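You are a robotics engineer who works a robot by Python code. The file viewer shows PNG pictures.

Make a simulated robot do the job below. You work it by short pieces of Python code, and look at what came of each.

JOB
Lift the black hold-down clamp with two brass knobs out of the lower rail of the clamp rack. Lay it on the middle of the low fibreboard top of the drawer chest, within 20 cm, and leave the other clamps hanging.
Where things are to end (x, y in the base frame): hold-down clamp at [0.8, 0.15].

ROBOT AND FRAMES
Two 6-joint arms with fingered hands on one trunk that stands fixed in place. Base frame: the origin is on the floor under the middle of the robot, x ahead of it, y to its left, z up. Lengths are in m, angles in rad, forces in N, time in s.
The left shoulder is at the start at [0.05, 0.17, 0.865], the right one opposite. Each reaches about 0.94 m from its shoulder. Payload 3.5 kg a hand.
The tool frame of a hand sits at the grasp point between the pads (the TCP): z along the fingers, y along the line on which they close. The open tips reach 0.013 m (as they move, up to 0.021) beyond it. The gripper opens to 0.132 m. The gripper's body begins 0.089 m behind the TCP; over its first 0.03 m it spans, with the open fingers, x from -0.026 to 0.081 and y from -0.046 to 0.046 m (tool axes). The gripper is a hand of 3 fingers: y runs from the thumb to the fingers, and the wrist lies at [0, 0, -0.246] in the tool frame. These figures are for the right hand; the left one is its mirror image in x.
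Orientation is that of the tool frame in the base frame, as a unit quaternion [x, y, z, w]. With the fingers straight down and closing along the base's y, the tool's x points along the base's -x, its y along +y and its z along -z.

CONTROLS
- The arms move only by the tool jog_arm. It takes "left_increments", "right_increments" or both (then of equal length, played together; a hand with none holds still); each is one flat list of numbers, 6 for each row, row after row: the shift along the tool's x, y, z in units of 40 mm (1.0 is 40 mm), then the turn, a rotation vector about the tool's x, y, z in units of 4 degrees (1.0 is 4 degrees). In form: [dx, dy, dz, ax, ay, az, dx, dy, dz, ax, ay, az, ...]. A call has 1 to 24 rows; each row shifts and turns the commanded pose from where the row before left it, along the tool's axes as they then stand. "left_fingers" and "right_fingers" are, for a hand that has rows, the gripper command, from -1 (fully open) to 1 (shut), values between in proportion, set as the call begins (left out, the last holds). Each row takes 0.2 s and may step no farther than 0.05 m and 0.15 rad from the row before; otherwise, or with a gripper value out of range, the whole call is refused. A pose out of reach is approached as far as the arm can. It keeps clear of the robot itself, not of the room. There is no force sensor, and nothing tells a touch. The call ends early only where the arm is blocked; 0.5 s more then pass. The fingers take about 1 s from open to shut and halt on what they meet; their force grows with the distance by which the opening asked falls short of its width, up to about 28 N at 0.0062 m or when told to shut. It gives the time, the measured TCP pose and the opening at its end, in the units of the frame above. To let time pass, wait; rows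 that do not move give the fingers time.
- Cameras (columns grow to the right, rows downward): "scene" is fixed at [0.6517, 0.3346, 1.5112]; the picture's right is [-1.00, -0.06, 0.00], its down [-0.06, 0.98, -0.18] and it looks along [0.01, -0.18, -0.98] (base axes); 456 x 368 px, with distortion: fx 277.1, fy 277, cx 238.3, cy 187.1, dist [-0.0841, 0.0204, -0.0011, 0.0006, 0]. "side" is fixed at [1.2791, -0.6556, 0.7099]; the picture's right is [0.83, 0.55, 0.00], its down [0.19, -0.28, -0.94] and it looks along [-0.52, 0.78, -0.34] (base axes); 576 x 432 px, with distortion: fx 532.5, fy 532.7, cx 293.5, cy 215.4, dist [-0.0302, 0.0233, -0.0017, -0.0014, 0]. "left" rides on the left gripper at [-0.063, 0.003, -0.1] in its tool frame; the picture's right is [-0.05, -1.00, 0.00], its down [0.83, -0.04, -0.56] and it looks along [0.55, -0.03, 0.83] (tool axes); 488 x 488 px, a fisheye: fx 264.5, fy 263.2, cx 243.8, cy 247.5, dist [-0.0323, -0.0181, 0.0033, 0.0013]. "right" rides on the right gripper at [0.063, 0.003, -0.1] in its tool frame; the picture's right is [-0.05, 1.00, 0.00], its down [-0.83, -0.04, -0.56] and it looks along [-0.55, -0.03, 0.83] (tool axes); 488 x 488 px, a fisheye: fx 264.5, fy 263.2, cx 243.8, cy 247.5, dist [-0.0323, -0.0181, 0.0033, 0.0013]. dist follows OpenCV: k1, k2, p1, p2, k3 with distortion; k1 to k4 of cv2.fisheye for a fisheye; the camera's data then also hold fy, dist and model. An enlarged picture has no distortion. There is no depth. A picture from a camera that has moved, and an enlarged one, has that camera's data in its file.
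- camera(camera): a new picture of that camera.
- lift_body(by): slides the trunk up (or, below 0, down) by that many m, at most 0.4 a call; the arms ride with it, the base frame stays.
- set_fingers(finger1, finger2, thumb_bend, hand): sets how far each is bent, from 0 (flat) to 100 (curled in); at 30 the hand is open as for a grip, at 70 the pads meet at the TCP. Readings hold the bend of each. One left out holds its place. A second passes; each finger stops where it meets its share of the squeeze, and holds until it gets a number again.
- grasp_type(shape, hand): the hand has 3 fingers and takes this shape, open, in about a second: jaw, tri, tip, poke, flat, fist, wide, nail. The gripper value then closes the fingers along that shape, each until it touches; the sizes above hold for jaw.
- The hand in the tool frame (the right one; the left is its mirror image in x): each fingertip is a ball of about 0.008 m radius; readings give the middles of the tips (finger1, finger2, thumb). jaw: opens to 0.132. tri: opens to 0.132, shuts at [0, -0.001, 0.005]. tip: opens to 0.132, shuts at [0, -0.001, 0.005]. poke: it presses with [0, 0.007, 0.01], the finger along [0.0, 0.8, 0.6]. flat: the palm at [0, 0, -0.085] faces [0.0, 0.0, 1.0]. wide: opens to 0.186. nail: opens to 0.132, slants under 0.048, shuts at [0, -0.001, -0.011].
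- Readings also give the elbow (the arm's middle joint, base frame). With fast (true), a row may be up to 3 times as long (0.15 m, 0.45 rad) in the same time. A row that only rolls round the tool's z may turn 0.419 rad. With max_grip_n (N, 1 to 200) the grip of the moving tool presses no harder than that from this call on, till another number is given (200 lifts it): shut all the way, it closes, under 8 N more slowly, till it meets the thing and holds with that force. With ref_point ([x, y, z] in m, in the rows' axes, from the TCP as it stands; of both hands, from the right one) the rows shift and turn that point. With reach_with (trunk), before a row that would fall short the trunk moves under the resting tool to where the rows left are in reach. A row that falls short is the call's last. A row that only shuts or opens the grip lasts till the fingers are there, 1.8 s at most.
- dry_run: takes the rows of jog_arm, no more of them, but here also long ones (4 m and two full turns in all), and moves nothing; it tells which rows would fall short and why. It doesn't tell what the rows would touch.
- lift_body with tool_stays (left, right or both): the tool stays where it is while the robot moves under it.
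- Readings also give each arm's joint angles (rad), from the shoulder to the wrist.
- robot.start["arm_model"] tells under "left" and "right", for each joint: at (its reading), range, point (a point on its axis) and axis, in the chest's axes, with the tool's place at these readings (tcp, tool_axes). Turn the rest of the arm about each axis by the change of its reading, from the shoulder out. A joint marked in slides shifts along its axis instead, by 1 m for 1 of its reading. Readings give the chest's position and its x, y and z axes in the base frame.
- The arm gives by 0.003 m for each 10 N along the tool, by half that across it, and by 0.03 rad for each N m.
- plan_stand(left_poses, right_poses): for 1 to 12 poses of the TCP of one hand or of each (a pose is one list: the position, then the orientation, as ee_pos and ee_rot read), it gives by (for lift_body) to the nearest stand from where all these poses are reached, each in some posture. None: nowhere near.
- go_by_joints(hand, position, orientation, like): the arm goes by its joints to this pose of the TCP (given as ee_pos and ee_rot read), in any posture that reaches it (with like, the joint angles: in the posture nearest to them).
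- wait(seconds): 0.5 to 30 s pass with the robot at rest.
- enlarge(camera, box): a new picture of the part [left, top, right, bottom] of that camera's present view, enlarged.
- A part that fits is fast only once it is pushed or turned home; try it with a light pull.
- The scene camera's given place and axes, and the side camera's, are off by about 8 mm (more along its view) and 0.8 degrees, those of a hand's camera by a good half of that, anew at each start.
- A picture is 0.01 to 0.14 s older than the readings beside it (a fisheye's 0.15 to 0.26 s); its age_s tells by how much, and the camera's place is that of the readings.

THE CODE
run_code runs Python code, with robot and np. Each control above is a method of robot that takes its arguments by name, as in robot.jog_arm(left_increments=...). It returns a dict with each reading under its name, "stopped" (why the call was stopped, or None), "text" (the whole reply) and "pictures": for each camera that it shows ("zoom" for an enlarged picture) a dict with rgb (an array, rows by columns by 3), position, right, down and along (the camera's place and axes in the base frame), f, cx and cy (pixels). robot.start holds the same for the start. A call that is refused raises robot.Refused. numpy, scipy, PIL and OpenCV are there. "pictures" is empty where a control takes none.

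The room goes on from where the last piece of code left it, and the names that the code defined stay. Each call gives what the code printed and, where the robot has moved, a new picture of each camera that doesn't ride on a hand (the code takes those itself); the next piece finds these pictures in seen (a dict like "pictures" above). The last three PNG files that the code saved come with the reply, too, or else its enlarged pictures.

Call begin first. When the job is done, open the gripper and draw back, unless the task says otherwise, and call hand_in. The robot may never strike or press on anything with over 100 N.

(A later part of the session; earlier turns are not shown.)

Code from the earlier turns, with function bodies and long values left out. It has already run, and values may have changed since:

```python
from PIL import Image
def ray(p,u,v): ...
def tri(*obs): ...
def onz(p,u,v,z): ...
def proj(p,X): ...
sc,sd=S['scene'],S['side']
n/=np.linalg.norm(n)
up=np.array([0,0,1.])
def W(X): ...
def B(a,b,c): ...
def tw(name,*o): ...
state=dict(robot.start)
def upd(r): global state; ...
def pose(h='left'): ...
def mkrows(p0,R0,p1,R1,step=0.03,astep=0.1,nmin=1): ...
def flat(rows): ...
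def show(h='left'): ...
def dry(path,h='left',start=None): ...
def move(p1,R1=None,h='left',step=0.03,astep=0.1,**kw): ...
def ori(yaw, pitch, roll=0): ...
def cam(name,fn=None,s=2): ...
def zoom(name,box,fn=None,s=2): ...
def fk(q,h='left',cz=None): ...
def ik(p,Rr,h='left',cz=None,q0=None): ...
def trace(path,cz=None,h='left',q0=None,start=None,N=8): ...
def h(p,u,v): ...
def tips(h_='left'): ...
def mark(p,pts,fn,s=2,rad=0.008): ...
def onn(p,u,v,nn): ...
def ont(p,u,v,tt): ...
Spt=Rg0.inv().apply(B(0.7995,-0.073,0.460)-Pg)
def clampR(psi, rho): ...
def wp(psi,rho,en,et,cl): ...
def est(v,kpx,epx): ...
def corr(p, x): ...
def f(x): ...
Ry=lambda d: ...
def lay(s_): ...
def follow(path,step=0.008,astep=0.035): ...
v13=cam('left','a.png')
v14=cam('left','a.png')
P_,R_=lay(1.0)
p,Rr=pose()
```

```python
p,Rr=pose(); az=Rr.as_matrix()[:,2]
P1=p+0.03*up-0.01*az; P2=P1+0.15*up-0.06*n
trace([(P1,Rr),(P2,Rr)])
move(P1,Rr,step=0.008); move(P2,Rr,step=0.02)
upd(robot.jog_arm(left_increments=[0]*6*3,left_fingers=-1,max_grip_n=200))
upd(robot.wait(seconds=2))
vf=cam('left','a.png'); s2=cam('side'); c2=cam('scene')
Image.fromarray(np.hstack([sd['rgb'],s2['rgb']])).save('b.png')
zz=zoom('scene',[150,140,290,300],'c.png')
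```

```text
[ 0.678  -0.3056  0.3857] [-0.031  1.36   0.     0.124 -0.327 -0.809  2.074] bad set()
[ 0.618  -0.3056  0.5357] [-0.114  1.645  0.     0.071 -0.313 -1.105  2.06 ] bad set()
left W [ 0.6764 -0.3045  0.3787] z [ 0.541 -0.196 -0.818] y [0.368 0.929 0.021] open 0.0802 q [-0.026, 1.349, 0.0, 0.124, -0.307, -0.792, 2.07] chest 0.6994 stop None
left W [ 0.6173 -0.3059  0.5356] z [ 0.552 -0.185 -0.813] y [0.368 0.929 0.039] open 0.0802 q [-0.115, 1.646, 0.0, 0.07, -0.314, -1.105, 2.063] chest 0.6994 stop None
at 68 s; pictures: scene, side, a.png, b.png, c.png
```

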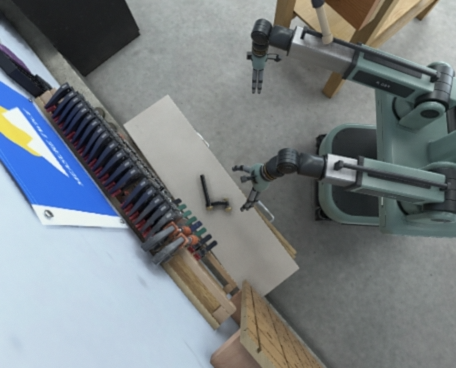

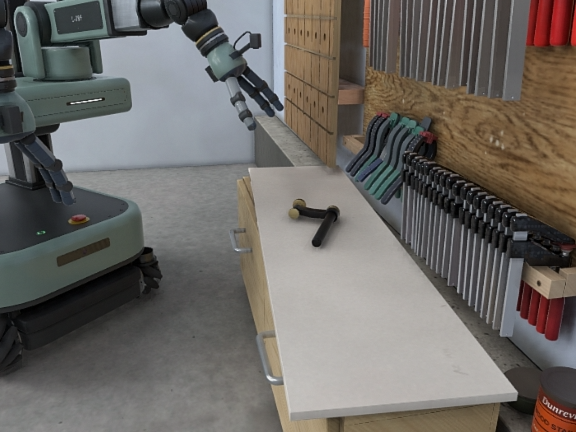

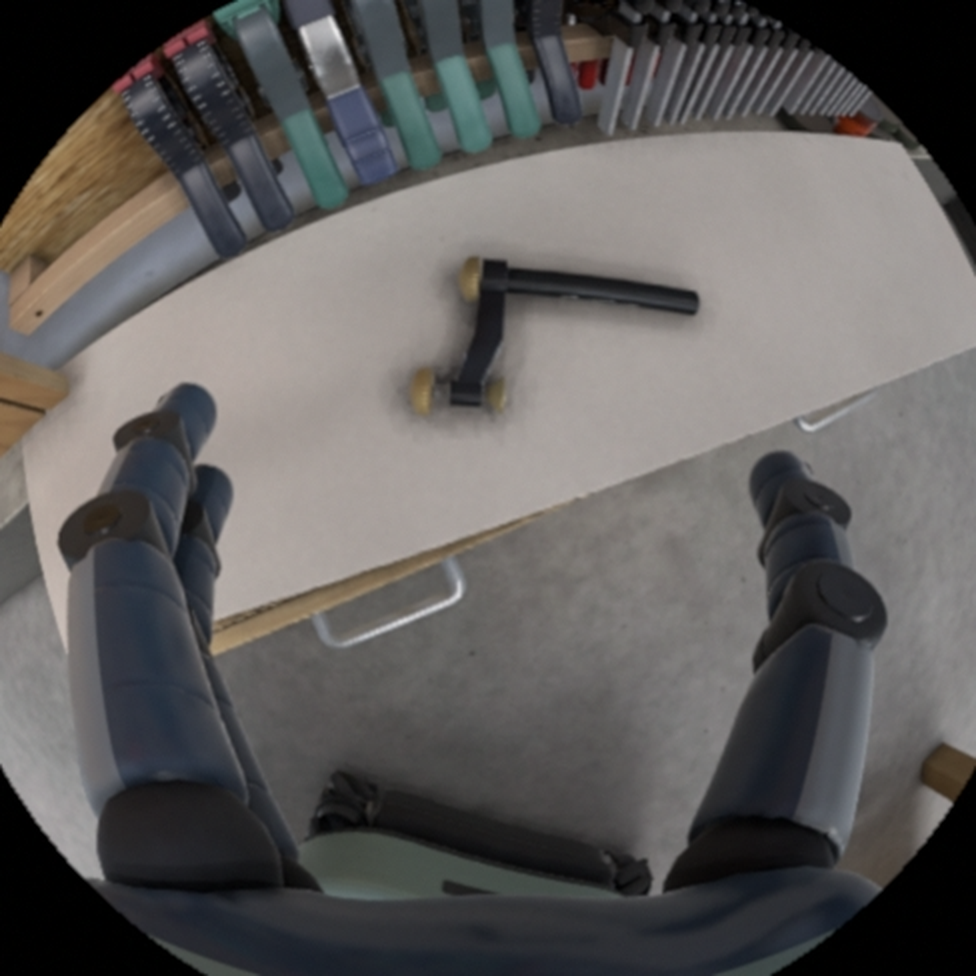

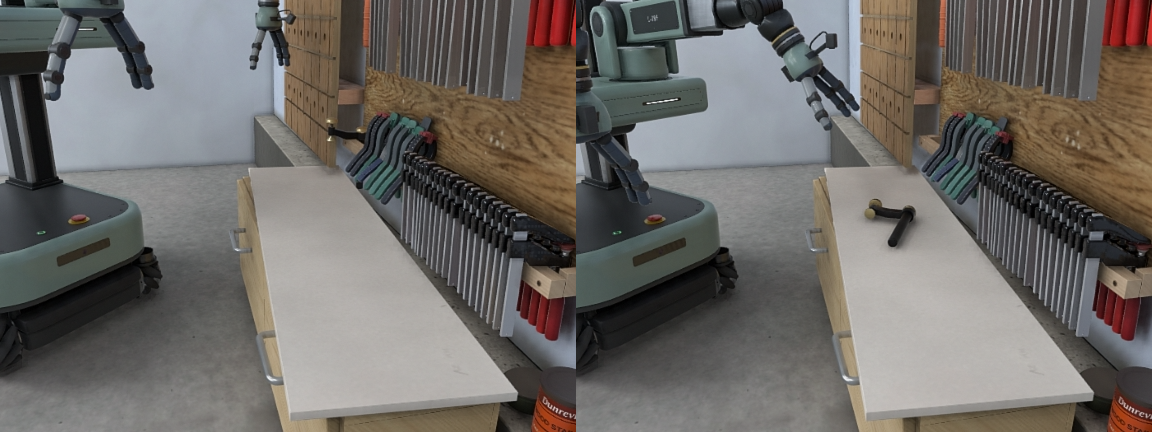

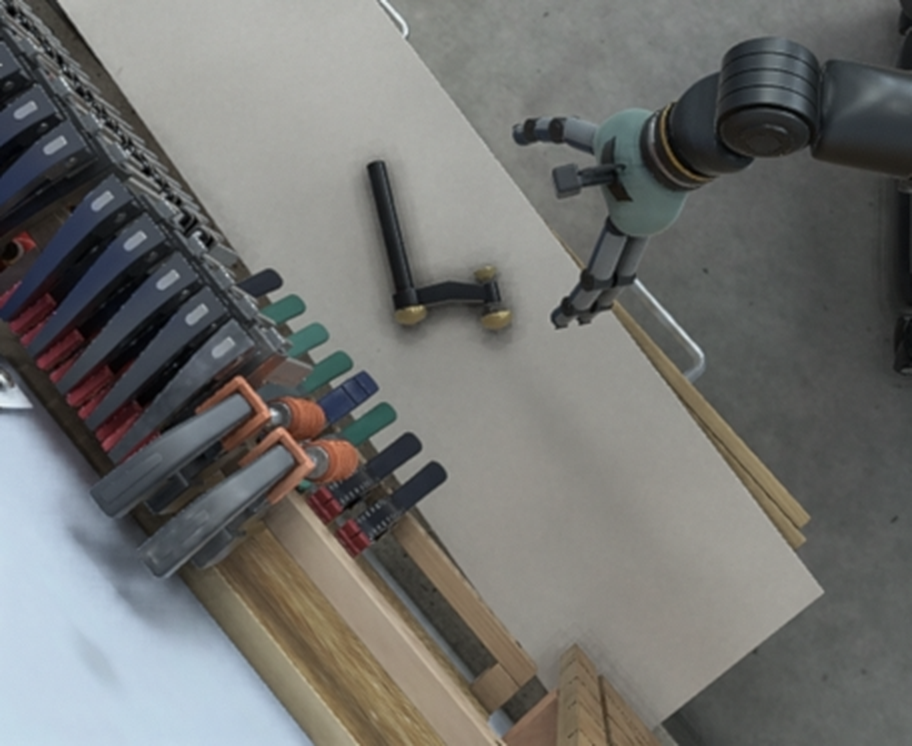

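```python
for nm,px in (('post end',(697,302)),('rear knob',(472,279)),('front knob',(424,390)),('post mid',(560,286))):
    X=onz(*h(vf,*px),0.341); print(nm,X,round(float(np.linalg.norm(X[:2]-[0.8,0.15])),3))
show(); show('right')
```

```text
post end [0.8432 0.0848 0.341 ] 0.078
rear knob [0.7972 0.2283 0.341 ] 0.078
front knob [0.7171 0.2281 0.341 ] 0.114
post mid [0.8134 0.1742 0.341 ] 0.028
left W [ 0.6172 -0.3061  0.5358] z [ 0.552 -0.185 -0.813] y [0.368 0.929 0.039] open 0.1307 q [-0.117, 1.646, 0.0, 0.07, -0.314, -1.105, 2.063] chest 0.6994 stop None
right W [ 0.2704 -0.6535  0.4802] z [-0.001 -0.002 -1.   ] y [ 0.648  0.762 -0.002] open 0.1316 q [0.257, 1.616, 0.0, 0.18, 0.0, -1.616, -1.829] chest 0.6994 stop None
at 68 s; pictures: none, as the robot has not moved
```

Request:
hand_in()

```text
Handed in.
```

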